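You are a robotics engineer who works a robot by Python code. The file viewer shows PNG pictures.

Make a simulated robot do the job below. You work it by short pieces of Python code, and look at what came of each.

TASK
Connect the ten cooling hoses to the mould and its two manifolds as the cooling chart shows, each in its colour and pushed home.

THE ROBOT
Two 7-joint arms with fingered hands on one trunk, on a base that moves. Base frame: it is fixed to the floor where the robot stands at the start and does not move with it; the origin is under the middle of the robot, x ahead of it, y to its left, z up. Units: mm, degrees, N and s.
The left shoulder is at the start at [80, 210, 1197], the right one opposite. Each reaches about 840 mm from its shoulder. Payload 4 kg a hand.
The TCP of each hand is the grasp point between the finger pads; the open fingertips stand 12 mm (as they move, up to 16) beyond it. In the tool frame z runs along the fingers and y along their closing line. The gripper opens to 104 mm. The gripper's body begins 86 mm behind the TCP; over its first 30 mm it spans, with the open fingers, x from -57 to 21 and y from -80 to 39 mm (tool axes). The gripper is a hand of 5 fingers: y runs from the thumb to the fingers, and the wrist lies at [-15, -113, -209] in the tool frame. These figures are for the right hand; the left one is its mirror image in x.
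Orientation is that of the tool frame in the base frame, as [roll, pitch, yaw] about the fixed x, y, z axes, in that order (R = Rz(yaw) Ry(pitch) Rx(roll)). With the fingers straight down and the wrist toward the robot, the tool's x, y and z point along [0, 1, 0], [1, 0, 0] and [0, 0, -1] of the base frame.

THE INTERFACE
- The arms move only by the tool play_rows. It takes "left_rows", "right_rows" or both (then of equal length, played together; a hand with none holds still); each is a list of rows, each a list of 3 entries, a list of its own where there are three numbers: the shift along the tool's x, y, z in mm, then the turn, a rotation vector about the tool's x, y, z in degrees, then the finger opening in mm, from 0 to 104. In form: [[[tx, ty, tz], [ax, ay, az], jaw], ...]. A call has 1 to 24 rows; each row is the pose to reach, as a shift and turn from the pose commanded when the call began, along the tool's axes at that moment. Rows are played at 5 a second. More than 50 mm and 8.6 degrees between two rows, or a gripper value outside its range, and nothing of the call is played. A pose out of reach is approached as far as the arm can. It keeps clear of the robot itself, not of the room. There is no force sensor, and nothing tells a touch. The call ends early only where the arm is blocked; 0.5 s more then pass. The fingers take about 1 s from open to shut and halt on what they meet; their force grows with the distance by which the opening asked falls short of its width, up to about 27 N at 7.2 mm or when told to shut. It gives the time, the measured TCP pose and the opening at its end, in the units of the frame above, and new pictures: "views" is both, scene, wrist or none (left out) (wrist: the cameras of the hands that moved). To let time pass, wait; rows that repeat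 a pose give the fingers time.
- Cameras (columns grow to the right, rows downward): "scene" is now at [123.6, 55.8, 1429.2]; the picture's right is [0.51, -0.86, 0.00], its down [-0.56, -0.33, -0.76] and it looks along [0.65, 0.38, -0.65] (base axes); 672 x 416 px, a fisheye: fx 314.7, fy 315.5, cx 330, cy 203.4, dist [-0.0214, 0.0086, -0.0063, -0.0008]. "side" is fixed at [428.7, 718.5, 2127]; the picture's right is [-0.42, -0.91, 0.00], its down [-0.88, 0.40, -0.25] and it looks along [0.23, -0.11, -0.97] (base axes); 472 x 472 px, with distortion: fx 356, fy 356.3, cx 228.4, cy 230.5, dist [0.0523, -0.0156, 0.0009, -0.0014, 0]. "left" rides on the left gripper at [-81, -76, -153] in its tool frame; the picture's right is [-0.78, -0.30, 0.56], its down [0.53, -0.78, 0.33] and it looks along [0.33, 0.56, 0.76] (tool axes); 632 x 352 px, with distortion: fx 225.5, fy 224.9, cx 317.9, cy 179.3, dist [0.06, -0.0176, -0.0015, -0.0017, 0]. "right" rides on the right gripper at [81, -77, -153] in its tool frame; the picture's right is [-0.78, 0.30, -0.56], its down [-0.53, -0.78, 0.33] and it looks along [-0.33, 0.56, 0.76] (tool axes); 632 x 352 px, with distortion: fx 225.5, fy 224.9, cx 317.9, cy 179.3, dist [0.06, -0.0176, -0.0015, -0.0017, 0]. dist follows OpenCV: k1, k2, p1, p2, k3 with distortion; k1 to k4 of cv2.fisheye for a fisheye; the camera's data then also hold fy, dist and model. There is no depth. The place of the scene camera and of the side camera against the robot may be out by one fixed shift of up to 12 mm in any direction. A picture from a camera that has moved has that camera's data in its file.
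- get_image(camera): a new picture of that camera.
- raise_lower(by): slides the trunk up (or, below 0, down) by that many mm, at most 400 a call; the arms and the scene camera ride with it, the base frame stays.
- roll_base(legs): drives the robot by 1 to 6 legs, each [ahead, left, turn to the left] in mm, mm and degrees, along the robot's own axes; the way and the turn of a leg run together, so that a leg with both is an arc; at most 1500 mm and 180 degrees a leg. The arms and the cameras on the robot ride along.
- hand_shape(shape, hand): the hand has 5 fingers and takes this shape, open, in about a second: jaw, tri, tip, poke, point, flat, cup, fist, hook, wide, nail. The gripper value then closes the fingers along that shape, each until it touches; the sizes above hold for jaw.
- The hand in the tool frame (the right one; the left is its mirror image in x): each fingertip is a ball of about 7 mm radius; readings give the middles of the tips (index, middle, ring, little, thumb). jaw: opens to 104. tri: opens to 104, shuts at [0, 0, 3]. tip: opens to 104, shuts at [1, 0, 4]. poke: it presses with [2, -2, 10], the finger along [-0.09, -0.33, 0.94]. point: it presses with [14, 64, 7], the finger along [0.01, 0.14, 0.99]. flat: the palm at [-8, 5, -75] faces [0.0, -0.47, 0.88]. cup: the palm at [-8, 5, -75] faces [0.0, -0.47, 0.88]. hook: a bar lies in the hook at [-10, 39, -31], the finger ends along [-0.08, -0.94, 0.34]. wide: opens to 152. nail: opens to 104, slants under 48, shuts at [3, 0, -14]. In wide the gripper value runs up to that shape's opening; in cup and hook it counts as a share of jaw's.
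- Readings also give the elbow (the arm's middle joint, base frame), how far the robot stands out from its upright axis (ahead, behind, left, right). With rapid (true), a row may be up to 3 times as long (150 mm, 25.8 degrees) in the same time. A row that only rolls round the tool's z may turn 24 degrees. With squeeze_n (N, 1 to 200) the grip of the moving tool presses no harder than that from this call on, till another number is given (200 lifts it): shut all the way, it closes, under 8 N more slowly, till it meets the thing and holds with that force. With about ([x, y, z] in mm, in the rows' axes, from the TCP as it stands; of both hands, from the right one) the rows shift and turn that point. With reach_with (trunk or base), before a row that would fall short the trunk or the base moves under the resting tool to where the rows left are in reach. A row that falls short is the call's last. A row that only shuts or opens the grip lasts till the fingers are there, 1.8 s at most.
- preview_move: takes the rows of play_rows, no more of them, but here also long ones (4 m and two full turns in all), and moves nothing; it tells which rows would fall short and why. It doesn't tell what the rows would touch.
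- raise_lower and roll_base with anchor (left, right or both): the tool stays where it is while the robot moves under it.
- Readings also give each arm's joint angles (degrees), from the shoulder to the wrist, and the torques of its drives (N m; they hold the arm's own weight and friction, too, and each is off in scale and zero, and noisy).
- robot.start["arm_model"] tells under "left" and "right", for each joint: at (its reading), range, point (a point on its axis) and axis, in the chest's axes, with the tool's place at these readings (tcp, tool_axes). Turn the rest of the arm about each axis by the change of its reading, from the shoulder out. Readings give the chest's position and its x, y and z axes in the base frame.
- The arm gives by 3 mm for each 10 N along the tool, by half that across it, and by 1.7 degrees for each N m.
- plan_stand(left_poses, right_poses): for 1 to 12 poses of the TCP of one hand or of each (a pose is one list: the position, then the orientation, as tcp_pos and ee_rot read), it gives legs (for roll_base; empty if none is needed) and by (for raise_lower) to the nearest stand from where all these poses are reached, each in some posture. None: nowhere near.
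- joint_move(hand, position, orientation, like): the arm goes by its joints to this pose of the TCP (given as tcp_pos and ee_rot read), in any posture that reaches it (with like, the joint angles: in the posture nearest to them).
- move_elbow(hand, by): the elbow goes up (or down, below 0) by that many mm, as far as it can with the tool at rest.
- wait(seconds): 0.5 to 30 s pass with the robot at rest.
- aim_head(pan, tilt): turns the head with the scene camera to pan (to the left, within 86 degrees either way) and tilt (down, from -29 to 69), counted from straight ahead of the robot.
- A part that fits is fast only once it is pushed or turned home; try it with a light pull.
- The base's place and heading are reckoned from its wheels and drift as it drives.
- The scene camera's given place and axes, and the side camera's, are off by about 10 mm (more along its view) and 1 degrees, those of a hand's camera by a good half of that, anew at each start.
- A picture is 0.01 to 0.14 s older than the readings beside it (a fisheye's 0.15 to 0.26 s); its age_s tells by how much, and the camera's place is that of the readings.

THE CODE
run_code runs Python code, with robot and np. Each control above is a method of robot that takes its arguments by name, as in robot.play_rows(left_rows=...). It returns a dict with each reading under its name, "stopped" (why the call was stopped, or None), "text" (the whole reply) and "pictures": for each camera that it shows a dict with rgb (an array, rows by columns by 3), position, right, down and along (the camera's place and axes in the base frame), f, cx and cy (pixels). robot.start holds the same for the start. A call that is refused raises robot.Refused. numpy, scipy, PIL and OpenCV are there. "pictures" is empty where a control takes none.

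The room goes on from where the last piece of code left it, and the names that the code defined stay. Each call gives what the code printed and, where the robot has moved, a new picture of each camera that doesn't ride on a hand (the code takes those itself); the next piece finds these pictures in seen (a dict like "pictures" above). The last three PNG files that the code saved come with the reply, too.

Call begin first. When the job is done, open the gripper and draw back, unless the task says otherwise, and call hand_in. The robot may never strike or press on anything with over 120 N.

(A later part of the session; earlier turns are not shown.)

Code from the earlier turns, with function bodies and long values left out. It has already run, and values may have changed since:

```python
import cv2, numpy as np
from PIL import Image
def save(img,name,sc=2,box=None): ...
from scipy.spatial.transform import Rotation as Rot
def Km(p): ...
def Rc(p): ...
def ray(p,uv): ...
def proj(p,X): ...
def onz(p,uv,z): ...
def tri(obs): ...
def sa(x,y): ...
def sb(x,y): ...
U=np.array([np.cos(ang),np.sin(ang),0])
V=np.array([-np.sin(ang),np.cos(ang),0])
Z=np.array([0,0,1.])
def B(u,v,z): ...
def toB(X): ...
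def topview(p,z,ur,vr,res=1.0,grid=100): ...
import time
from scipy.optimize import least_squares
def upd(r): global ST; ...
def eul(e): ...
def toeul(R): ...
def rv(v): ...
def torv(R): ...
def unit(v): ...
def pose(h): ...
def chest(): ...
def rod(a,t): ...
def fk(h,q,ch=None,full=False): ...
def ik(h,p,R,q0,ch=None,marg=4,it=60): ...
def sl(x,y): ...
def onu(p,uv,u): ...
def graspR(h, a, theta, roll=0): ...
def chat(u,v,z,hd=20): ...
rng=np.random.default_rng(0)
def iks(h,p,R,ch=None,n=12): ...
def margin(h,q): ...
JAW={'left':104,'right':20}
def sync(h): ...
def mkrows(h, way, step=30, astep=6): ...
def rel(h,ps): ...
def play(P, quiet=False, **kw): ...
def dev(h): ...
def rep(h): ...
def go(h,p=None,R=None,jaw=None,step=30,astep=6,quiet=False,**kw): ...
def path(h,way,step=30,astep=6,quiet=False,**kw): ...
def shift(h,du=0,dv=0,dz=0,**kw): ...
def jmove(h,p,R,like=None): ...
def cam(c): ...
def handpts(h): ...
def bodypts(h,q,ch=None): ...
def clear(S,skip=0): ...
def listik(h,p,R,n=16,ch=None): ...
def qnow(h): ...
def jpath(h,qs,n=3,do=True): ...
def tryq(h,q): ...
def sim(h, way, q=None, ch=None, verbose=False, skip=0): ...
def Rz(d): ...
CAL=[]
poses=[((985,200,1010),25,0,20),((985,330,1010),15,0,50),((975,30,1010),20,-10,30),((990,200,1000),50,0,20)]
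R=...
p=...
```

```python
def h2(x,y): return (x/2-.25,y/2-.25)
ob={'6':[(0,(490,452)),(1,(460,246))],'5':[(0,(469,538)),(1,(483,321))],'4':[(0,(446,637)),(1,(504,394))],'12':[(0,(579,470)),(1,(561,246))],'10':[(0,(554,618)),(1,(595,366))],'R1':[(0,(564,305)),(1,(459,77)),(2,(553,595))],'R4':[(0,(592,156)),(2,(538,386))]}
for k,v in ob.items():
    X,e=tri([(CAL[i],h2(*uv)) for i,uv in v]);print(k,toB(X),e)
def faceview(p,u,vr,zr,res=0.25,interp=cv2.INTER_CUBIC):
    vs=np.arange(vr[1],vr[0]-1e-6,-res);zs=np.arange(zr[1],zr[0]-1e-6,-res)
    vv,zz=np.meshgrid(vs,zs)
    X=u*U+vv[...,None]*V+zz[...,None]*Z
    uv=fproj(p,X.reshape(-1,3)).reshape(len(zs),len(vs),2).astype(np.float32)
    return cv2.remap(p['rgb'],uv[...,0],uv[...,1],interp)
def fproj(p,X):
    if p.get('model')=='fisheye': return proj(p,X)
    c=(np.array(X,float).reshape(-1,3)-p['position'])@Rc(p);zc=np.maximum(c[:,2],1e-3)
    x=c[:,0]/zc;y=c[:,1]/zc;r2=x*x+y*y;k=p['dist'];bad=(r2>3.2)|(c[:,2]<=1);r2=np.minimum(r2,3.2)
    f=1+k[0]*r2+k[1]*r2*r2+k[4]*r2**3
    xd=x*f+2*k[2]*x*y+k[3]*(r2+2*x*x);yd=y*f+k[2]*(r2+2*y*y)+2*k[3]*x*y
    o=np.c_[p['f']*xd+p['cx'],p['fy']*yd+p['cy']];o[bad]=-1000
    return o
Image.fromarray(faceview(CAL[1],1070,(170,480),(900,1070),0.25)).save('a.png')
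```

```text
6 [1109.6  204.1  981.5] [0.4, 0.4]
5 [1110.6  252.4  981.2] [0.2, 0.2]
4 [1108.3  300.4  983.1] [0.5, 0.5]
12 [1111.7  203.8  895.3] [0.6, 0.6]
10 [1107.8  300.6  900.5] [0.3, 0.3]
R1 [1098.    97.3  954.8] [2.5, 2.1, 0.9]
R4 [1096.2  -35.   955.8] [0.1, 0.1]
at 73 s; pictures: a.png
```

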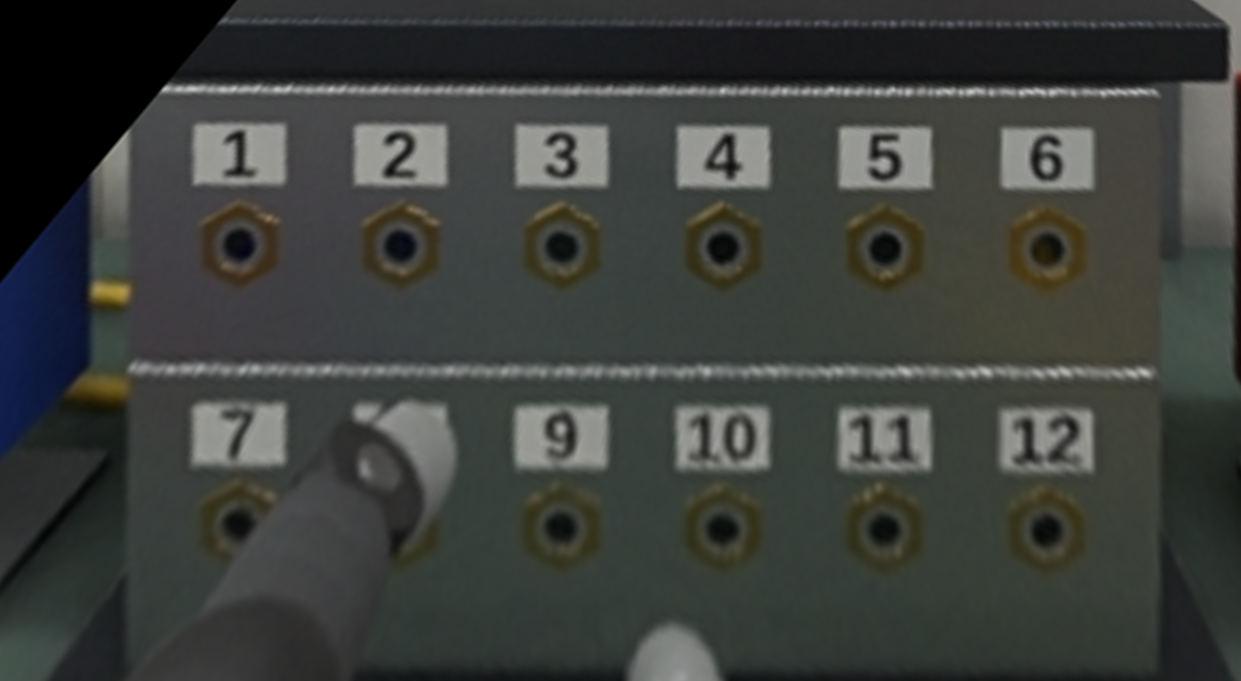

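```python
poses=[((930,100,1020),45,15,0),((900,260,1060),35,0,30),((985,330,1000),45,25,40),((990,300,985),25,35,75),((990,130,1000),20,20,90),((900,100,1080),15,-20,60),((985,380,1010),35,-25,20),((900,420,1060),40,20,30),((880,50,1100),60,0,20)]
for (x,th,yaw,roll) in poses:
    p=B(*x);R=Rz(yaw)@graspR('right',U,th,roll)
    o=sim('right',[(p,R,None)]);print(o)
    if o['clear'][0]<25 or o['err']>2 or o['marg']<6: print('skip');continue
    go('right',p,R);time.sleep(0.3);CAL.append(cam('right'))
def sheet(ims,name,nc=2,sc=1):
    ims=[cv2.resize(i,None,fx=sc,fy=sc,interpolation=cv2.INTER_CUBIC) if sc!=1 else i for i in ims]
    H=max(i.shape[0] for i in ims);W=max(i.shape[1] for i in ims);nr=(len(ims)+nc-1)//nc
    o=np.zeros((nr*(H+4),nc*(W+4),3),np.uint8)
    for k,i in enumerate(ims): o[(k//nc)*(H+4):(k//nc)*(H+4)+i.shape[0],(k%nc)*(W+4):(k%nc)*(W+4)+i.shape[1]]=i
    Image.fromarray(o).save(name)
sheet([p['rgb'] for p in CAL[3:]],'a.png',3)
```

```text
{'clear': (77.7, 'mould', 0), 'err': 0.0, 'marg': 8, 'q': [26, 105, -139, 111, -144, 75, 21]}
right at [ 930.1   98.8 1019.4] dev [ 0.1 -1.2 -0.6] [0.2 0.2 0. ] w 39.6 q [  29  104 -137  111 -146   76   19] elb [ 721.  -35. 1381.]
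{'clear': (128.2, 'mould', 1), 'err': 0.0, 'marg': 16, 'q': [13, 95, -113, 108, -132, 92, 44]}
right at [ 898.6  260.2 1060.3] dev [-1.4  0.2  0.3] [-0.1  0.3 -0.3] w 39.6 q [  13   95 -113  109 -131   93   44] elb [ 760.   28. 1332.]
{'clear': (58.3, 'mould', 0), 'err': 0.2, 'marg': 30, 'q': [18, 90, -115, 86, -125, 48, 3]}
right at [ 985.1  329.4 1000. ] dev [ 0.1 -0.6  0. ] [ 0.1 -0.  -0. ] w 39.6 q [  19   90 -115   87 -126   48    3] elb [ 750.    3. 1307.]
{'clear': (56.0, 'mould', 0), 'err': 0.1, 'marg': 32, 'q': [36, 78, -115, 83, -111, 16, -5]}
right at [989.3 298.6 985.4] dev [-0.7 -1.4  0.4] [-0.   0.1  0.1] w 39.6 q [  37   78 -114   84 -110   17   -7] elb [ 698.  -78. 1239.]
{'clear': (56.4, 'mould', 0), 'err': 0.2, 'marg': 29, 'q': [63, 75, -113, 88, -79, 16, -31]}
right at [989.4 129.9 999.3] dev [-0.6 -0.1 -0.7] [ 0.1 -0.2  0. ] w 39.6 q [  64   74 -112   88  -80   17  -31] elb [ 588. -154. 1216.]
{'clear': (80.5, 'mould', 1), 'err': 0.2, 'marg': 4, 'q': [43, 80, -108, 119, -156, 97, 71]}
skip
{'clear': (55.8, 'mould', 1), 'err': 0.3, 'marg': 14, 'q': [-33, 77, -100, 29, -131, 101, 27]}
right at [ 983.9  381.2 1011.1] dev [-1.1  1.2  1.1] [-0.1 -0.1 -0.3] w 39.6 q [ -31   79 -104   32 -127  101   29] elb [ 738.  255. 1241.]
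{'clear': (75.1, 'mould', 1), 'err': 0.1, 'marg': 15, 'q': [-2, 90, -104, 93, -133, 85, 22]}
right at [ 899.2  419.7 1060.1] dev [-0.8 -0.3  0.1] [ 0.1 -0.1 -0.2] w 39.6 q [  -2   90 -104   94 -133   86   22] elb [ 774.  106. 1298.]
{'clear': (145.7, 'mould', 0), 'err': 0.0, 'marg': 18, 'q': [60, 106, -98, 115, -110, 80, -16]}
right at [ 880.1   51.3 1098.5] dev [ 0.1  1.3 -1.5] [0.2 0.1 0.2] w 39.6 q [  61  101  -94  116 -113   84  -18] elb [ 599. -152. 1351.]
at 92 s; pictures: scene, side, a.png
```

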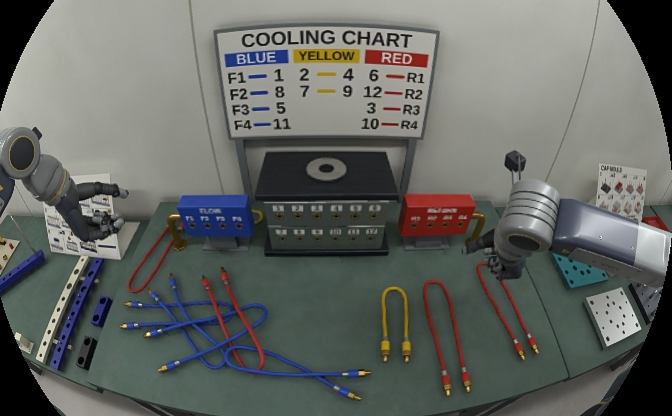

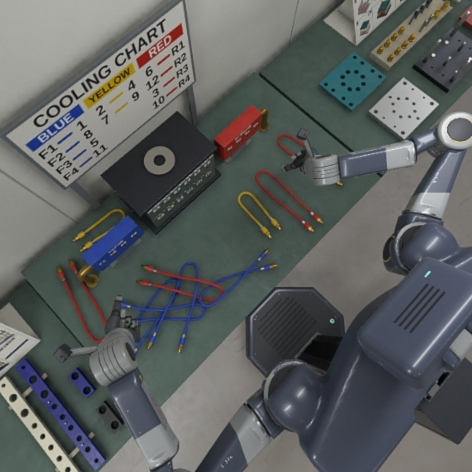

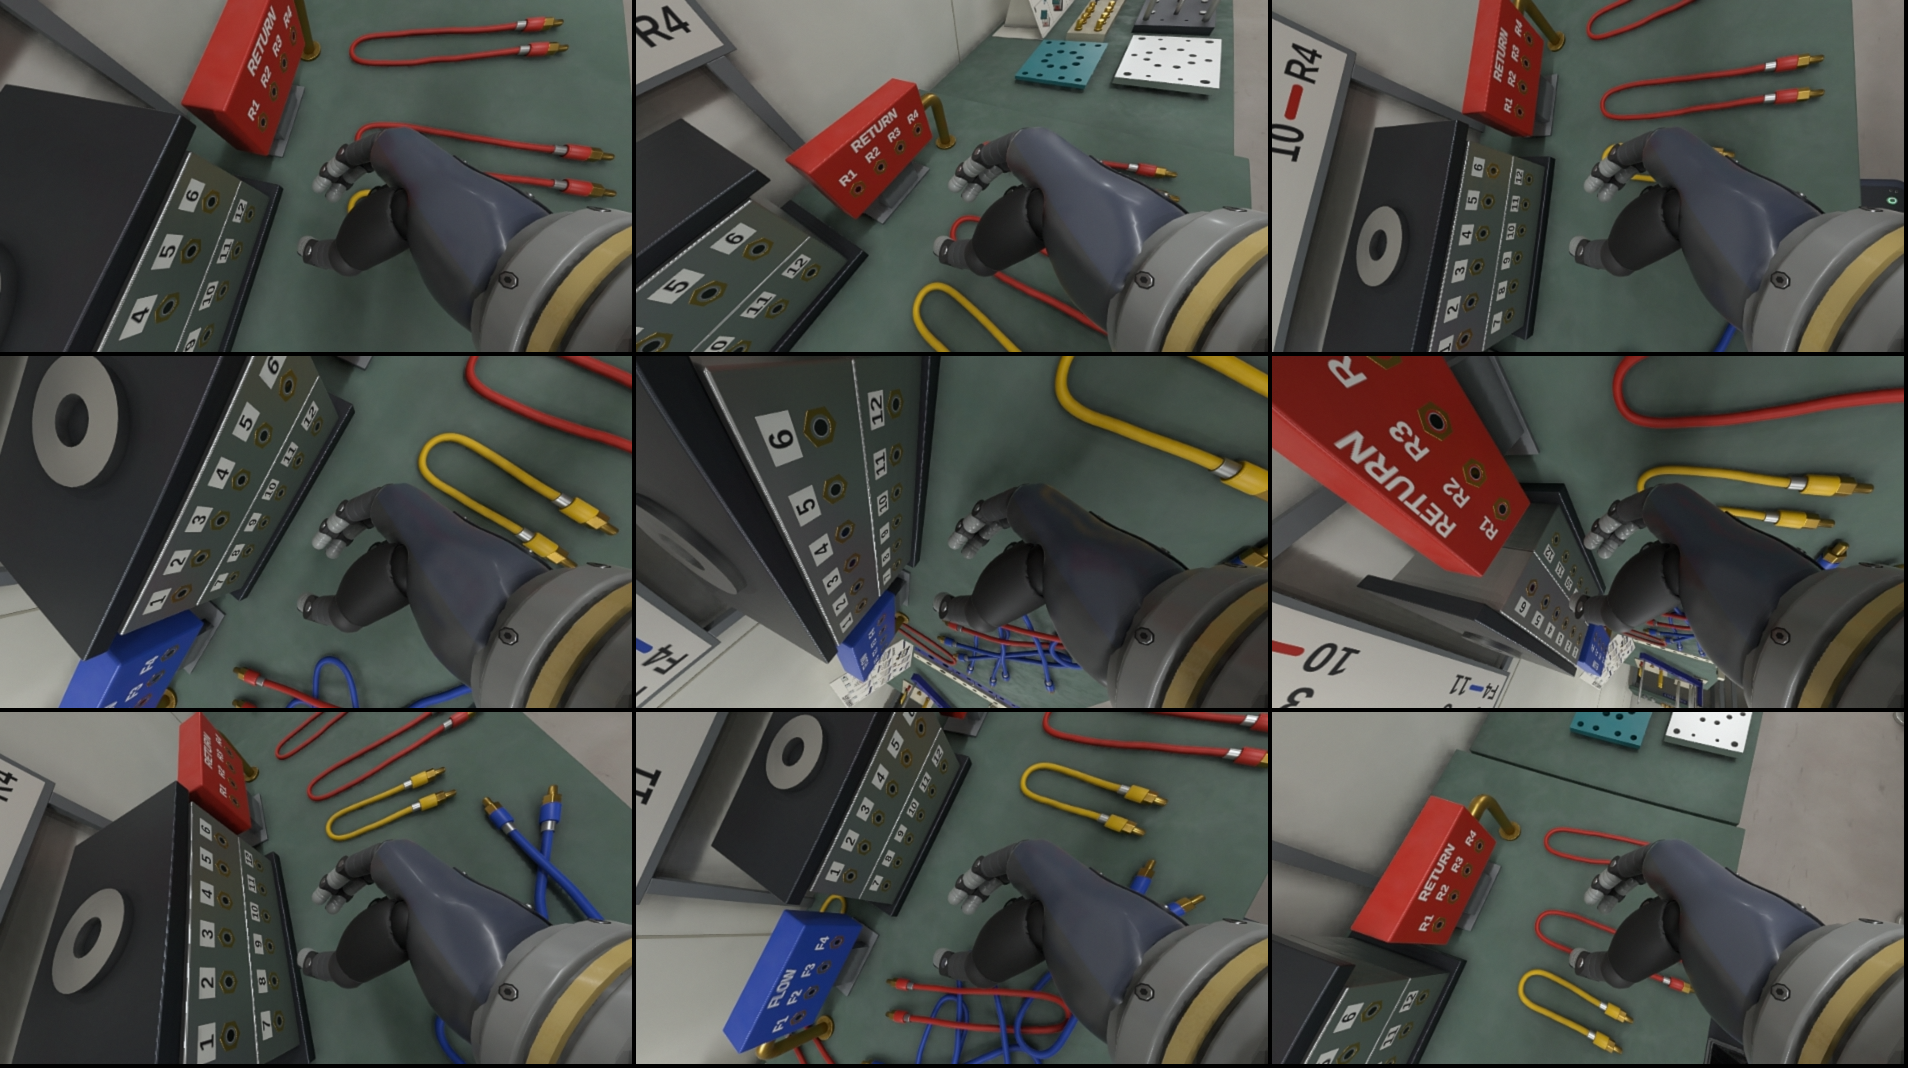

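```python
go('right',B(880,-20,1150))
nR=len(CAL)
poses=[((880,50,1100),60,0,20),((985,200,1010),25,0,20),((985,330,1010),15,0,50),((975,30,1010),20,-10,30),((990,200,1000),50,0,20),((930,100,1020),45,15,0),((900,260,1060),35,0,30),((985,330,1000),45,25,40),((990,300,985),25,35,75),((990,130,1000),20,20,90),((985,380,1010),35,-25,20),((900,420,1060),40,20,30),((880,50,1100),55,0,35)]
for (x,th,yaw,roll) in poses:
    p=B(x[0],650-x[1],x[2]+10);R=Rz(-yaw)@graspR('left',U,th,roll)
    o=sim('left',[(p,R,None)])
    if o['clear'][0]<25 or o['err']>2 or o['marg']<6: print('skip',o);continue
    go('left',p,R);time.sleep(0.3);CAL.append(cam('left'))
sheet([p['rgb'] for p in CAL[nR:]],'a.png',3)
SC0=cam('scene')
```

```text
right at [ 879.7  -20.1 1149.4] dev [-0.3 -0.1 -0.6] [0.1 0.1 0.2] w 39.6 q [  75  103  -85  111 -107   83  -36] elb [ 535. -173. 1358.]
left at [ 879.3  600.6 1109.9] dev [-0.7  0.6 -0.1] [ 0.1 -0.2 -0.1] w 39.4 q [  62  101  -92  116 -112   86  -19] elb [ 598.  806. 1349.]
left at [ 982.5  448.9 1018.1] dev [-2.5 -1.1 -1.9] [ 0.3 -0.1 -0.2] w 39.4 q [  16   82 -119   92 -152   92   38] elb [ 759.  632. 1266.]
left at [ 984.9  317.5 1020.4] dev [-0.1 -2.5  0.4] [ 0.1  0.3 -0. ] w 39.4 q [  -1   80 -114   81 -149   84   66] elb [ 774.  551. 1261.]
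left at [ 977.6  620.  1022.1] dev [2.6 0.  2.1] [-0.1  0.1 -0. ] w 39.4 q [  37   92 -133  100 -154   76   57] elb [ 707.  724. 1331.]
left at [ 990.4  449.5 1010.2] dev [ 0.4 -0.5  0.2] [-0.2  0.1 -0. ] w 39.4 q [  17   97 -122   87 -120   72   13] elb [ 751.  635. 1354.]
left at [ 929.6  548.7 1031.5] dev [-0.4 -1.3  1.5] [ 0.2  0.2 -0.2] w 39.4 q [  29  103 -135  111 -146   78   18] elb [ 723.  686. 1390.]
left at [ 900.3  391.5 1070.3] dev [0.3 1.5 0.3] [0.3 0.2 0.2] w 39.4 q [  13   94 -112  108 -132   94   44] elb [ 762.  621. 1337.]
left at [ 985.6  319.2 1009.7] dev [ 0.6 -0.8 -0.3] [ 0.   0.2 -0.1] w 39.4 q [  19   90 -114   87 -126   50    2] elb [ 755.  650. 1309.]
left at [990.6 348.8 994.9] dev [ 0.6 -1.2 -0.1] [0.2 0.2 0.3] w 39.4 q [  38   77 -113   85 -113   18   -5] elb [ 699.  731. 1248.]
left at [ 989.4  521.2 1008.5] dev [-0.6  1.2 -1.5] [ 0.  -0.1 -0.1] w 39.4 q [  64   74 -112   89  -81   17  -30] elb [ 586.  804. 1229.]
left at [ 984.5  270.2 1019.2] dev [-0.5  0.2 -0.8] [0.1 0.  0. ] w 39.4 q [ -32   79 -103   31 -127  101   29] elb [ 739.  398. 1248.]
left at [ 900.5  231.5 1069.7] dev [ 0.5  1.5 -0.3] [ 0.1 -0.   0.2] w 39.4 q [  -2   89 -104   94 -133   86   22] elb [ 778.  541. 1304.]
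left at [ 880.1  600.4 1111.6] dev [0.1 0.4 1.6] [ 0.3 -0.1 -0.1] w 39.4 q [  72  100  -95  118 -110   68  -17] elb [ 544.  825. 1358.]
at 124 s; pictures: scene, side, a.png
```

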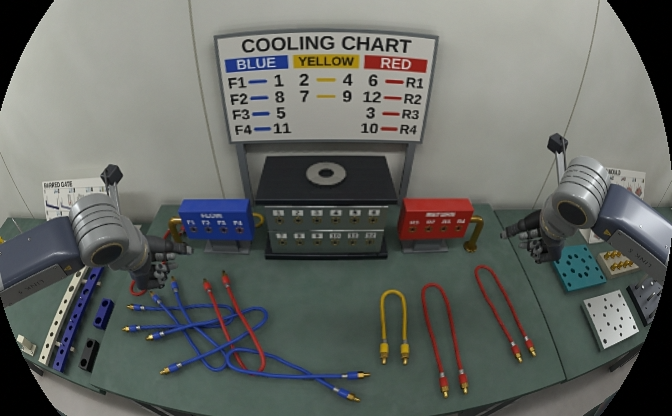

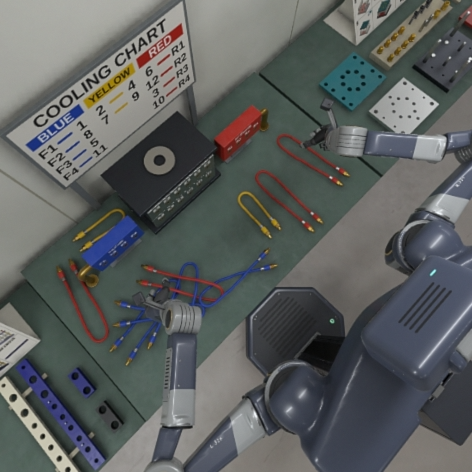

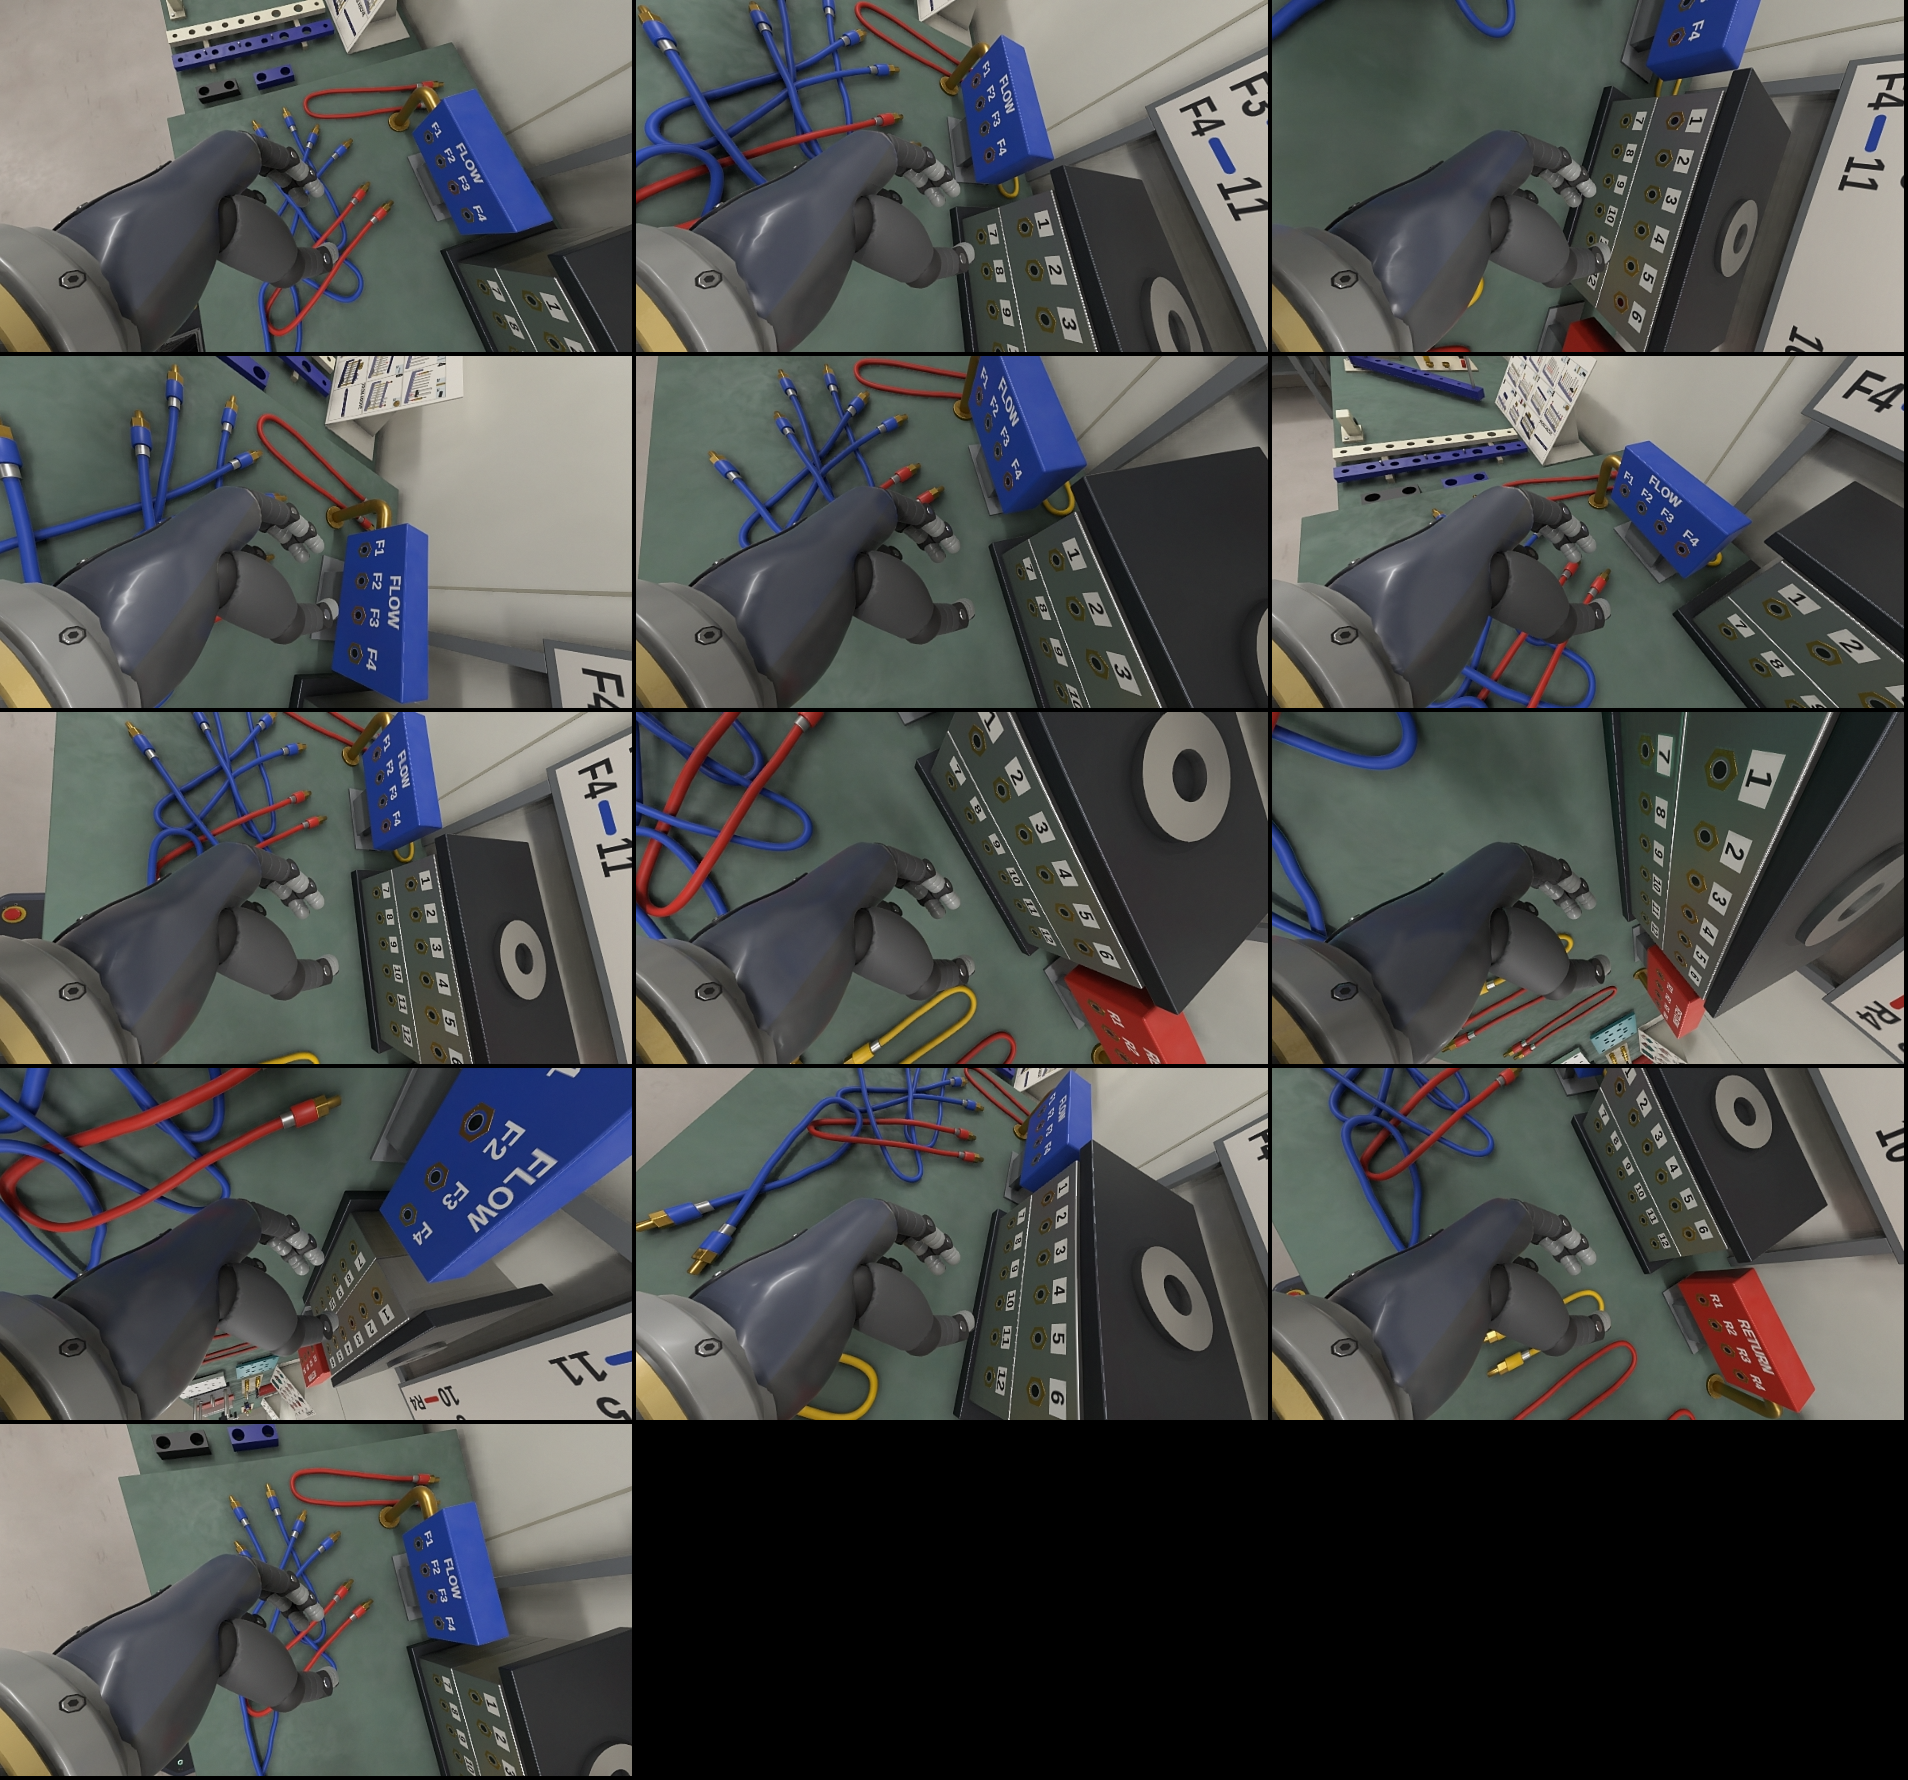

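```python
man={0:{},1:{},2:{}}
for k,v in ob.items():
    for i,uv in v: man[i][k]=h2(*uv)
Rt=[{'6':(211,201),'5':(191,250),'4':(167,306),'12':(250,214),'R1':(263,122)},{'6':(757,249),'5':(709,293),'12':(812,272),'11':(777,308),'R1':(858,189),'R4':(916,130)},{'6':(1493,170),'2':(1470,302),'12':(1531,179),'7':(1510,320),'R1':(1521,111)},{'6':(289,386),'4':(241,480),'1':(181,592),'12':(317,428)},{'6':(820,427),'5':(835,489),'12':(896,404),'3':(851,563)},{'R3':(1437,421),'R2':(1475,472),'R1':(1502,509),'6':(1533,585)},{'1':(230,1035),'2':(228,982),'6':(220,840),'7':(279,1020)},{'1':(851,876),'5':(909,749),'F4':(837,942),'F1':(798,1018)},{'R1':(1438,925),'R4':(1479,846)}]
Lt=[{'F1':(429,136),'F4':(467,215),'1':(532,299),'7':(484,287)},{'1':(1025,228),'3':(1046,320),'7':(981,237),'F4':(990,155),'F1':(975,80)},{'1':(1675,121),'6':(1621,301),'7':(1626,121)},{'F1':(365,549),'F4':(355,653)},{'1':(1057,560),'3':(1097,663),'7':(1018,572),'F4':(1008,482)},{'1':(1776,607),'2':(1825,654),'7':(1726,631),'F4':(1682,548),'F1':(1625,491)},{'1':(411,884),'5':(432,1015),'7':(376,891),'F4':(386,825)},{'1':(978,741),'6':(1084,953),'2':(1003,790),'R1':(1096,1007)},{'1':(1720,769),'2':(1705,836),'7':(1645,751)},{'F2':(476,1123),'F4':(408,1215),'1':(377,1295)},{'6':(1034,1391),'4':(1043,1293),'1':(1049,1197)},{'6':(1686,1234),'R1':(1702,1300),'R4':(1737,1380),'2':(1634,1116)},{'F1':(418,1543),'F4':(439,1623),'1':(476,1697)}]
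for base,T in[(3,Rt),(12,Lt)]:
    for t,d in enumerate(T): man[base+t]={k:(x-636*(t%3),y-356*(t//3)) for k,(x,y) in d.items()}
HE0={}
for h in['left','right']:
    ps=[p for p in CAL if p['name']==h]
    t=np.array([p['tool'][1].T@(p['position']-p['tool'][0]) for p in ps]);Rm=Rot.from_matrix([p['tool'][1].T@Rc(p) for p in ps])
    print(h,t.mean(0),t.std(0));HE0[h]=(t.mean(0),Rm.mean().as_matrix())
def setpose(p,pos,R):
    q=dict(p);q['position']=pos;q['right'],q['down'],q['along']=R.T;return q
def mount(p,he,src='cmd',d=None):
    tp,tR=p[src]
    if d is not None: tp=tp+d[:3];tR=rv(d[3:])@tR
    return setpose(p,tp+tR@he[0],tR@he[1])
NAMES=[str(i) for i in range(1,13)]+['F1','F2','F3','F4','R1','R2','R3','R4']
def model(g):
    # g: mould u,v,z(upper centre), yaw, pitch, rowgap, blue u,v,z, red u,v,z, mpitch
    Ry=Rz(g[3]);o={}
    c=B(g[0],g[1],g[2])
    for i in range(12): o[str(i+1)]=c+Ry@V*(2.5-i%6)*g[4]-Z*(i//6)*g[5]
    for i in range(4):
        o['F%d'%(i+1)]=B(*g[6:9])+Ry@V*(1.5-i)*g[12];o['R%d'%(i+1)]=B(*g[9:12])+Ry@V*(1.5-i)*g[12]
    return o
g0=np.array([1093,325,1000,0,45,78,1085,620,965,1085,40,965,44.])
def unp(x):
    he={h:(HE0[h][0]+x[13+6*i:16+6*i],HE0[h][1]@rv(x[16+6*i:19+6*i])) for i,h in enumerate(['left','right'])}
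    return model(x[:13]),he
def res(x,OB,src):
    M,he=unp(x);o=[]
    for i,d in OB.items():
        if not d: continue
        p=mount(CAL[i],he[CAL[i]['name']],src)
        o.append((fproj(p,[M[k] for k in d])-np.array(list(d.values()))).ravel())
    return np.concatenate(o)
for src in['cmd','tool']:
    f=least_squares(res,np.r_[g0,np.zeros(12)],args=(man,src),loss='soft_l1')
    print(src,f.x[:13],f.x[13:].round(2).tolist(),np.sqrt(np.mean(f.fun**2)))
    if src=='cmd': xc=f.x
```

```text
left [ -82.   -76.4 -153.1] [0.7 0.8 1. ]
right [  81.1  -76.9 -152.9] [0.7 0.6 0.9]
cmd [1095.7  327.9  996.7   -0.5   46.2   80.6 1095.8  617.2  962.1 1094.2   37.8  960.4   43.9] [0.65, -3.48, 1.54, 0.39, -0.44, -0.17, -0.63, -9.65, -2.67, 0.28, 0.13, 0.11] 1.2525609455861826
tool [1097.1  327.   996.    -0.5   45.9   80.9 1098.5  617.   960.6 1095.6   37.5  960.1   44.1] [-0.41, -1.92, 2.67, 0.06, -0.36, -0.04, 0.02, -8.8, -1.76, 0.37, 0.01, 0.01] 1.2586757212539905
at 124 s; pictures: none, as the robot has not moved
```

```python
M,HE=unp(xc)
from scipy import ndimage as ndi
def patch(p,c,e1,e2,half,res,interp=cv2.INTER_CUBIC):
    a=np.arange(-half,half+1e-6,res);aa,bb=np.meshgrid(a,a)
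    X=c+aa[...,None]*e1+bb[...,None]*e2
    uv=fproj(p,X.reshape(-1,3)).reshape(len(a),len(a),2).astype(np.float32)
    H,W=p['rgb'].shape[:2]
    ok=(uv[...,0]>=0)&(uv[...,0]<=W-1)&(uv[...,1]>=0)&(uv[...,1]<=H-1)
    return cv2.remap(p['rgb'],uv[...,0],uv[...,1],interp),ok
sheet([patch(mount(CAL[i],HE[CAL[i]['name']]),M[k],-V,-Z,16,0.1)[0] for i,k in[(7,'6'),(7,'5'),(20,'1'),(20,'2'),(21,'F2'),(8,'R3'),(1,'4'),(1,'10')]],'a.png',4)
```

```text
at 124 s; pictures: a.png
```

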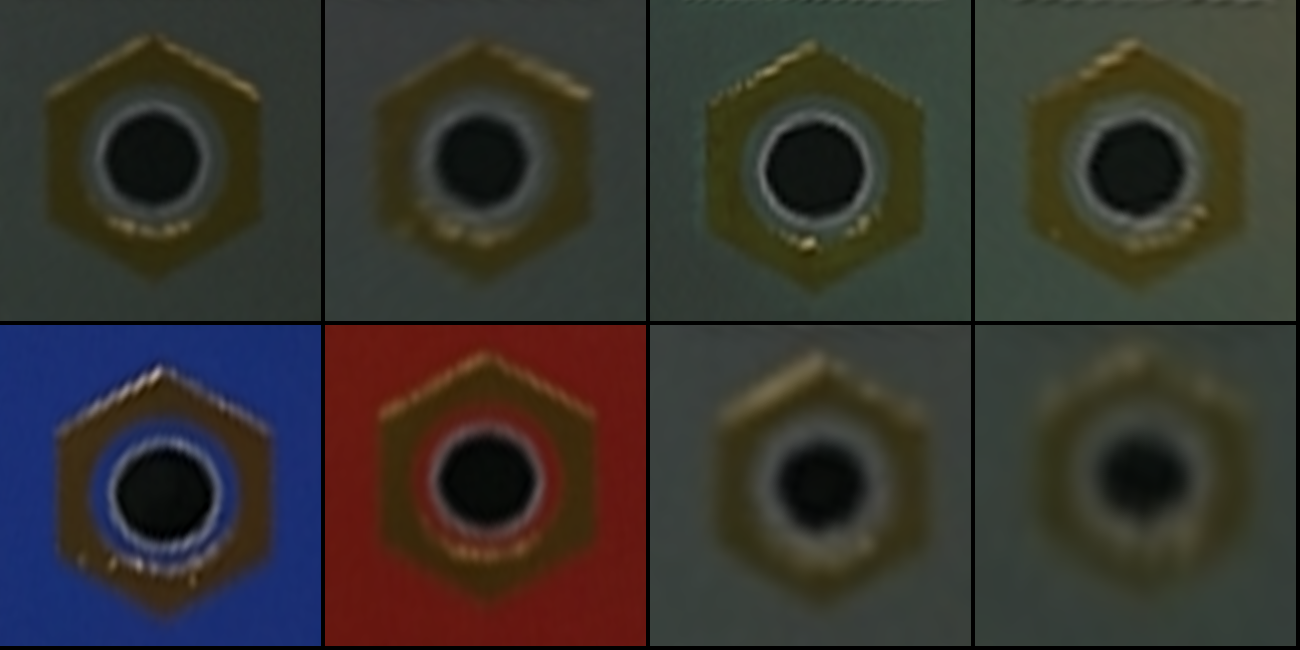

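```python
_rs=0.25
_a=np.arange(-7.5,7.5+1e-6,_rs);_r=np.hypot(*np.meshgrid(_a,_a))
_T=np.where(_r<5,0.,1.).astype(np.float32);_Mk=(_r<7.3).astype(np.float32)
def det_sock(p,c,search=5):
    im,ok=patch(p,c,-V,-Z,7.5+search,_rs)
    if ok.mean()<0.97: return None,0
    d=c-p['position'];dist=np.linalg.norm(d);cs=abs(d@U)/dist
    if cs<0.2: return None,0
    g=im.astype(np.float32).max(2);g=np.minimum(g,np.percentile(g,80))
    T=cv2.GaussianBlur(_T,(0,0),max(0.4,0.7*dist/p['f'])/_rs)
    m=cv2.matchTemplate(g,T,cv2.TM_CCOEFF_NORMED,mask=_Mk);m=np.nan_to_num(m,nan=0,posinf=0,neginf=0)
    j,i=np.unravel_index(m.argmax(),m.shape)
    if min(i,j)==0 or max(i,j)==m.shape[0]-1: return None,0
    sub=lambda a,b,c_:0.5*(a-c_)/(a-2*b+c_)
    x=(i+sub(*m[j,i-1:i+2]))*_rs-search;y=(j+sub(*m[j-1:j+2,i]))*_rs-search
    X=c-x*V-y*Z
    return fproj(p,X)[0],float(m.max())
def det_all(p,M,search=5,thr=0.8):
    o={}
    for k in NAMES:
        d=M[k]-p['position'];dist=np.linalg.norm(d)
        if dist/p['f']/max(abs(d@U)/dist,1e-3)>4.5: continue
        uv,sc=det_sock(p,M[k],search)
        if uv is not None and sc>thr:o[k]=uv
    return o
OB={i:det_all(mount(p,HE[p['name']]),M) for i,p in enumerate(CAL)}
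print([len(d) for d in OB.values()])
def res2(x,OB,w):
    M,he=unp(x[:25]);o=[]
    for i,d in OB.items():
        p=CAL[i];dd=x[25+6*i:31+6*i]
        q=mount(p,he[p['name']],'cmd',dd)
        if d:o.append((fproj(q,[M[k] for k in d])-np.array(list(d.values()))).ravel()/0.25)
        dm=np.r_[p['tool'][0]-p['cmd'][0],torv(p['tool'][1]@p['cmd'][1].T)]
        o.append((dd-w*dm)/np.array([.8,.8,.8,.15,.15,.15]))
    return np.concatenate(o)
f=least_squares(res2,np.r_[xc,np.zeros(6*len(CAL))],args=(OB,0.5),loss='soft_l1',max_nfev=15)
x2=f.x;print(x2[:13].round(2).tolist(),x2[13:25].round(2).tolist(),np.sqrt(np.mean(f.fun**2)))
D=x2[25:].reshape(-1,6);DM=np.array([np.r_[p['tool'][0]-p['cmd'][0],torv(p['tool'][1]@p['cmd'][1].T)] for p in CAL])
np.set_printoptions(precision=2);print(np.c_[D,DM]);np.set_printoptions(precision=1)
```

```text
[10, 12, 4, 11, 8, 15, 12, 11, 9, 12, 16, 6, 6, 10, 12, 4, 11, 8, 16, 11, 11, 9, 12, 16, 8]
[1095.8, 327.73, 996.09, -0.25, 45.94, 79.84, 1096.48, 617.1, 961.48, 1094.69, 38.0, 960.86, 43.92] [0.66, -3.33, 1.89, 0.32, -0.29, -0.07, -0.46, -8.88, -3.2, 0.15, 0.03, -0.01] 0.47456921571641714
[[ 0.18  0.43  0.61 -0.11 -0.15  0.11 -0.29  1.07  0.5  -0.22  0.06 -0.01]
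 [-1.07  0.88  0.1  -0.25  0.02 -0.04 -1.93  2.81 -0.3  -0.42  0.01  0.  ]
 [ 0.28 -0.64  0.72 -0.07 -0.42 -0.13 -0.64 -0.66  3.    0.02  0.07  0.3 ]
 [ 0.8   0.22 -0.95  0.23  0.16  0.14  0.61  0.46 -1.9   0.06  0.06  0.06]
 [ 0.34 -0.5   0.07  0.09  0.09 -0.15  0.49 -1.05 -0.6   0.12  0.2   0.01]
 [-0.7  -0.22  0.28 -0.1   0.19 -0.23 -1.4  -0.34  0.3  -0.15  0.23 -0.27]
 [-0.14  0.24 -0.45  0.09  0.07  0.05  0.27 -0.49  0.    0.1   0.02 -0.  ]
 [ 0.05 -0.45  0.21  0.07  0.08  0.08 -0.19 -1.51  0.4  -0.03  0.07  0.12]
 [ 0.16  0.46 -0.06  0.1  -0.17 -0.02 -0.53 -0.26 -0.7   0.12 -0.19  0.  ]
 [-0.93 -0.64  0.49 -0.15 -0.08 -0.21 -1.43  0.73  1.1  -0.09 -0.14 -0.26]
 [-0.1  -0.7  -0.13  0.1   0.08 -0.16 -0.67 -0.59  0.1   0.13 -0.02 -0.2 ]
 [-0.24  0.5  -0.33  0.24  0.25  0.23 -0.33  1.24 -1.5   0.16  0.15  0.17]
 [-0.1  -0.03 -0.13  0.06 -0.01 -0.06 -0.82  0.31 -0.1   0.16 -0.11 -0.13]
 [-0.91 -0.78 -0.87  0.14  0.34 -0.06 -1.99 -1.85 -1.9   0.27  0.03 -0.17]
 [ 0.05 -1.32  0.38 -0.04  0.13 -0.08  0.75 -2.39  0.4   0.02  0.35 -0.04]
 [ 0.3   0.61  0.78  0.32 -0.09 -0.01  2.45  0.92  2.1  -0.16  0.05 -0.  ]
 [ 0.29  0.48  0.08 -0.23  0.04  0.07  0.51 -0.36  0.2  -0.21  0.04 -0.03]
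 [ 0.29 -0.03  0.71  0.18 -0.14 -0.11  0.1  -1.31  1.5   0.12  0.21 -0.16]
 [ 0.5   1.05 -0.26  0.22  0.13  0.25 -0.24  1.5   0.3   0.21  0.28  0.22]
 [-0.08 -1.16 -0.24 -0.17  0.21 -0.29  0.85 -0.59 -0.3  -0.03  0.21 -0.09]
 [-0.59 -0.26  0.15  0.01  0.15  0.11  0.91 -0.89 -0.1   0.1   0.22  0.33]
 [-0.33  0.39 -0.11  0.01 -0.09 -0.01 -0.95  0.96 -1.5   0.06 -0.13 -0.1 ]
 [-0.13  0.36 -0.13  0.01 -0.03 -0.05 -0.55 -0.01 -0.8   0.09  0.04  0.04]
 [ 0.    0.93 -0.29  0.14  0.06  0.25 -0.06  1.55 -0.3   0.1   0.02  0.2 ]
 [ 0.32 -0.16  0.13  0.16 -0.03 -0.21 -0.02  0.41  1.6   0.33  0.06 -0.13]]
at 124 s; pictures: none, as the robot has not moved
```

```python
M,HE=unp(x2[:25]);G=x2[:13].copy()
CC=[mount(p,HE[p['name']],'cmd',D[i]) for i,p in enumerate(CAL)]
def crop(p,X,half=30,sc=8):
    c=fproj(p,X)[0];x0,y0=int(round(c[0]))-half,int(round(c[1]))-half
    Mx=np.array([[1/sc,0,x0],[0,1/sc,y0]],np.float32)
    im=cv2.warpAffine(p['rgb'],Mx,(2*half*sc,2*half*sc),flags=cv2.INTER_CUBIC|cv2.WARP_INVERSE_MAP)
    return im,(x0,y0,sc)
def top(p,c,half=50,res=0.2):
    return patch(p,c,-V,-U,half,res)[0]
ims=[top(CC[i],B(790,180,866),55,0.25) for i in [6,9,10,8,23,5]]
sheet(ims,'a.png',3)
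print([toB(CC[i]['position']).round().tolist() for i in [6,9,10,8,23,5]])
```

```text
[[954.0, 269.0, 1183.0], [922.0, 440.0, 1186.0], [838.0, 390.0, 1243.0], [922.0, -32.0, 1085.0], [844.0, 262.0, 1248.0], [818.0, 257.0, 1238.0]]
at 124 s; pictures: a.png
```

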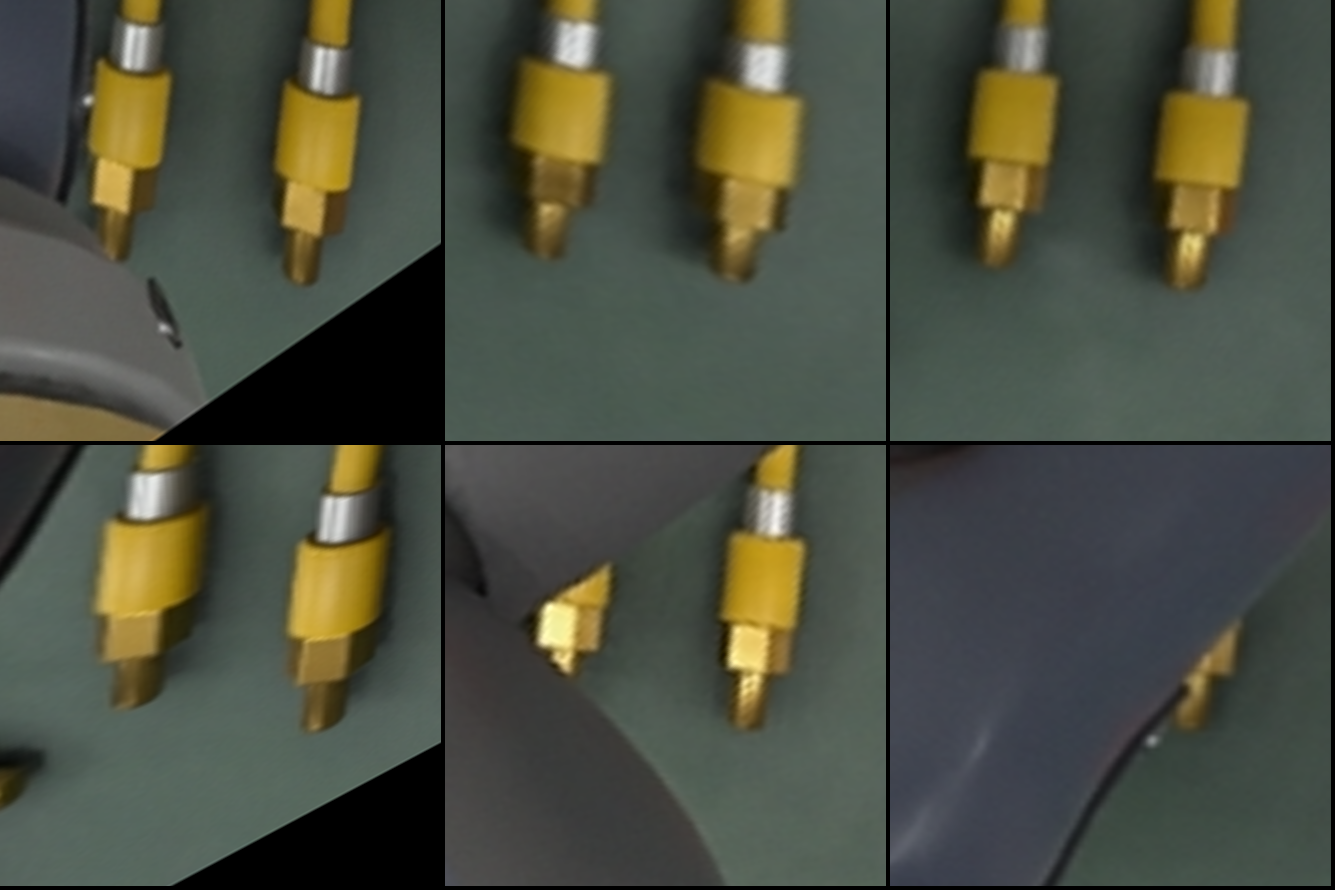

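```python
from scipy.optimize import minimize
PL=dict(n=14.,h=25.,s=47.,f=59.,rn=4.3,rh=8.2,rs=9.5,rf=6.)
def contour(cp,tip,a,P=None,smin=0):
    # returns 3D points and 3D normal-offset points, weights, station s
    P=P or PL;pts=[];nr=[];w=[];ss=[]
    mid=tip-a*30;d=cp-mid;dp=d-a*(d@a);dl=np.linalg.norm(dp);e1=dp/dl;e2=np.cross(a,e1)
    ct=(d@a)/dl  # >0: the camera sees the tip's end face
    def side(s0,s1,r,wt,n):
        if s1<=max(s0,smin): return
        s_=np.linspace(max(s0,smin),s1,n)
        for sg in(1,-1):
            nn=e2*sg*np.sqrt(1-(r/dl)**2)+e1*r/dl
            pts.append(tip-s_[:,None]*a+r*nn);nr.append(np.tile(nn,(n,1)));w.append(np.full(n,wt));ss.append(s_)
    def arc(s0,r,ang,wt,n,far=False):
        if s0<smin: return
        t=np.radians(np.linspace(-ang,ang,n))+(np.pi if far else 0)
        rad=np.cos(t)[:,None]*e1+np.sin(t)[:,None]*e2
        pts.append(tip-s0*a+r*rad);nr.append(np.tile(a,(n,1)));w.append(np.full(n,wt));ss.append(np.full(n,s0))
    back=max(0,-ct);fr=max(0,ct)
    side(3,max(5,P['n']-0.5-back*7),P['rn'],1.6,8)
    side(P['n']+1,P['h']-1-back*4,P['rh'],0.7,7)
    side(P['h']+1,P['s']-1,P['rs'],1.,14)
    side(P['s']+1+fr*7,P['f']-1,P['rf'],0.8,7)
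    arc(0,P['rn']-1,60,1.,4,far=ct>0)
    arc(P['h'],P['rs']-0.3,60,1.,8)
    arc(P['s'],P['rs'] if ct>0 else P['rf'],55,1.,6)
    arc(P['f'],P['rf']-0.3,50,0.7,4)
    return np.vstack(pts),np.vstack(nr),np.concatenate(w),np.concatenate(ss)
def prep(p,X,sig=0.6,half=70,sc=4):
    im,(x0,y0,sc)=crop(p,X,half,sc)
    f=im.astype(np.float32);l=np.sqrt(f/255+0.01)
    ch=np.stack([l.mean(2)*0.8,(l[...,0]-l[...,1])*1.3,((l[...,0]+l[...,1])/2-l[...,2])*1.3],-1)
    ch=cv2.GaussianBlur(ch,(0,0),sig*sc)
    return dict(p=p,x0=x0,y0=y0,sc=sc,gx=cv2.Sobel(ch,-1,1,0,ksize=3)*sc/8,gy=cv2.Sobel(ch,-1,0,1,ksize=3)*sc/8,ch=ch,im=im)
def samp(A,uv): return cv2.remap(A,uv[:,:1].astype(np.float32),uv[:,1:].astype(np.float32),cv2.INTER_LINEAR)[:,0]
def occl(cp,X,caps):
    # visibility of points X behind capsules [(A,B,r)]
    vis=np.ones(len(X),bool)
    d=X-cp;L=np.linalg.norm(d,axis=1);d=d/L[:,None]
    for A,Bq,r in caps:
        for t in np.linspace(0,1,8):
            c=A+(Bq-A)*t-cp;al=d@c
            vis&=~((c@c-al**2<r*r)&(al<L+2))
    return vis
def escore(v,tip,a,P=None,smin=0):
    p=v['p'];X,N,w,ss=contour(p['position'],tip,a,P,smin)
    uu=fproj(p,np.vstack([X,X+N*0.5]));uv=uu[:len(X)];n=uu[len(X):]-uv;n/=np.linalg.norm(n,axis=1)[:,None]+1e-9
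    q=(uv-[v['x0'],v['y0']])*v['sc']
    g=samp(v['gx'],q)*n[:,:1]+samp(v['gy'],q)*n[:,1:]
    g=np.linalg.norm(g,axis=1)
    if v.get('vis') is not None and len(v['vis'])==len(w): w=w*v['vis']
    return float((w*g/(g+0.06)).sum())
def basis(a):
    e1=unit(np.cross(Z,a)) if abs(a[2])<0.9 else unit(np.cross(U,a));return e1,np.cross(a,e1)
def fitplug(ps,tip,a,spread=3.,aspread=8.,n=400,zfix=None,caps=(),smin=0,prior=None,sigs=(1.3,0.6)):
    e1,e2=basis(a);c0=tip-a*30
    def mk(x):
        aa=unit(a+np.radians(x[3]*2)*e1+np.radians(x[4]*2)*e2);c=c0+x[0]*a+x[1]*e1+x[2]*e2
        if zfix is not None: c=np.r_[c[:2],zfix];aa=unit(np.r_[aa[:2],0])
        return c+30*aa,aa
    mu=np.zeros(5);sd=np.array([spread]*3+[aspread/2]*2)
    for sig in sigs:
        vs=[prep(p,c0,sig) for p in ps]
        for v in vs:
            if len(caps): v['vis']=occl(v['p']['position'],contour(v['p']['position'],*mk(mu),None,smin)[0],caps)
        def F(x):
            t,aa=mk(x);return -sum(escore(v,t,aa,None,smin) for v in vs)+(prior(t,aa) if prior else 0)
        if sig==sigs[0]:
            xs=np.vstack([mu,mu+sd*rng.standard_normal((n,5))]);sc=np.array([F(x) for x in xs]);st=xs[np.argsort(sc)[:3]]
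        else: st=[mu]
        rs=[minimize(F,x,method='Nelder-Mead',options=dict(initial_simplex=np.vstack([x,x+np.eye(5)*sig]),xatol=0.05,fatol=0.02,maxfev=350)) for x in st]
        b=min(rs,key=lambda r:r.fun);mu=b.x
    return (*mk(mu),-b.fun/len(ps))
def overlay(p,tip,a,mm=45,size=480,extra=(),caps=(),ctr=None,smin=0,gam=0.75):
    c=tip-a*22 if ctr is None else ctr
    d=unit(c-p['position']);ex=unit(a-d*(a@d));ey=np.cross(d,ex);res=2*mm/(size-1)
    im=patch(p,c,ex,ey,mm,res)[0];im=np.ascontiguousarray((255*(im/255.)**gam).astype(np.uint8))
    def px(X):
        r=np.atleast_2d(X)-p['position'];Y=p['position']+r*(((c-p['position'])@d)/(r@d))[:,None]-c
        return np.c_[(Y@ex+mm)/res,(Y@ey+mm)/res]
    X,N,w,ss=contour(p['position'],tip,a,None,smin);vis=occl(p['position'],X,caps)
    for q,vv in zip(px(X),vis): cv2.circle(im,(int(round(q[0])),int(round(q[1]))),1,(0,255,255) if vv else (255,0,255),-1)
    for Xe,col in extra:
        for q in px(Xe): cv2.circle(im,(int(round(q[0])),int(round(q[1]))),1,col,-1)
    cv2.putText(im,p['name'],(4,14),0,0.5,(255,255,255),1)
    return im
t0=time.time()
ps=[CC[i] for i in [6,9,10,8,23]]
tip,a,sc=fitplug(ps,B(773,159,862),unit(B(-1,0.09,0)))
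print(toB(tip),toB(a).round(3).tolist(),sc,time.time()-t0)
vs=[prep(p,tip-30*a,0.5) for p in ps]
ks=['n','h','s','f','rn','rh','rs','rf']
def FF(x):
    P=dict(zip(ks,x[1:]));P['n']=PL['n'];return -sum(escore(v,tip+a*x[0],a,P) for v in vs)
rr=minimize(FF,np.r_[0,[PL[k] for k in ks]],method='Powell');print(rr.x.round(2).tolist(),rr.fun/5)
sheet([overlay(p,tip,a) for p in ps],'a.png',3)
```

```text
[774.  158.4 861.3] [-0.993, 0.116, 0.017] 58.96072482695922 5.177002429962158
[1.17, 14.0, 26.35, 48.1, 60.78, 4.01, 8.23, 9.23, 5.38] -60.77735018126731
at 124 s; pictures: a.png
```

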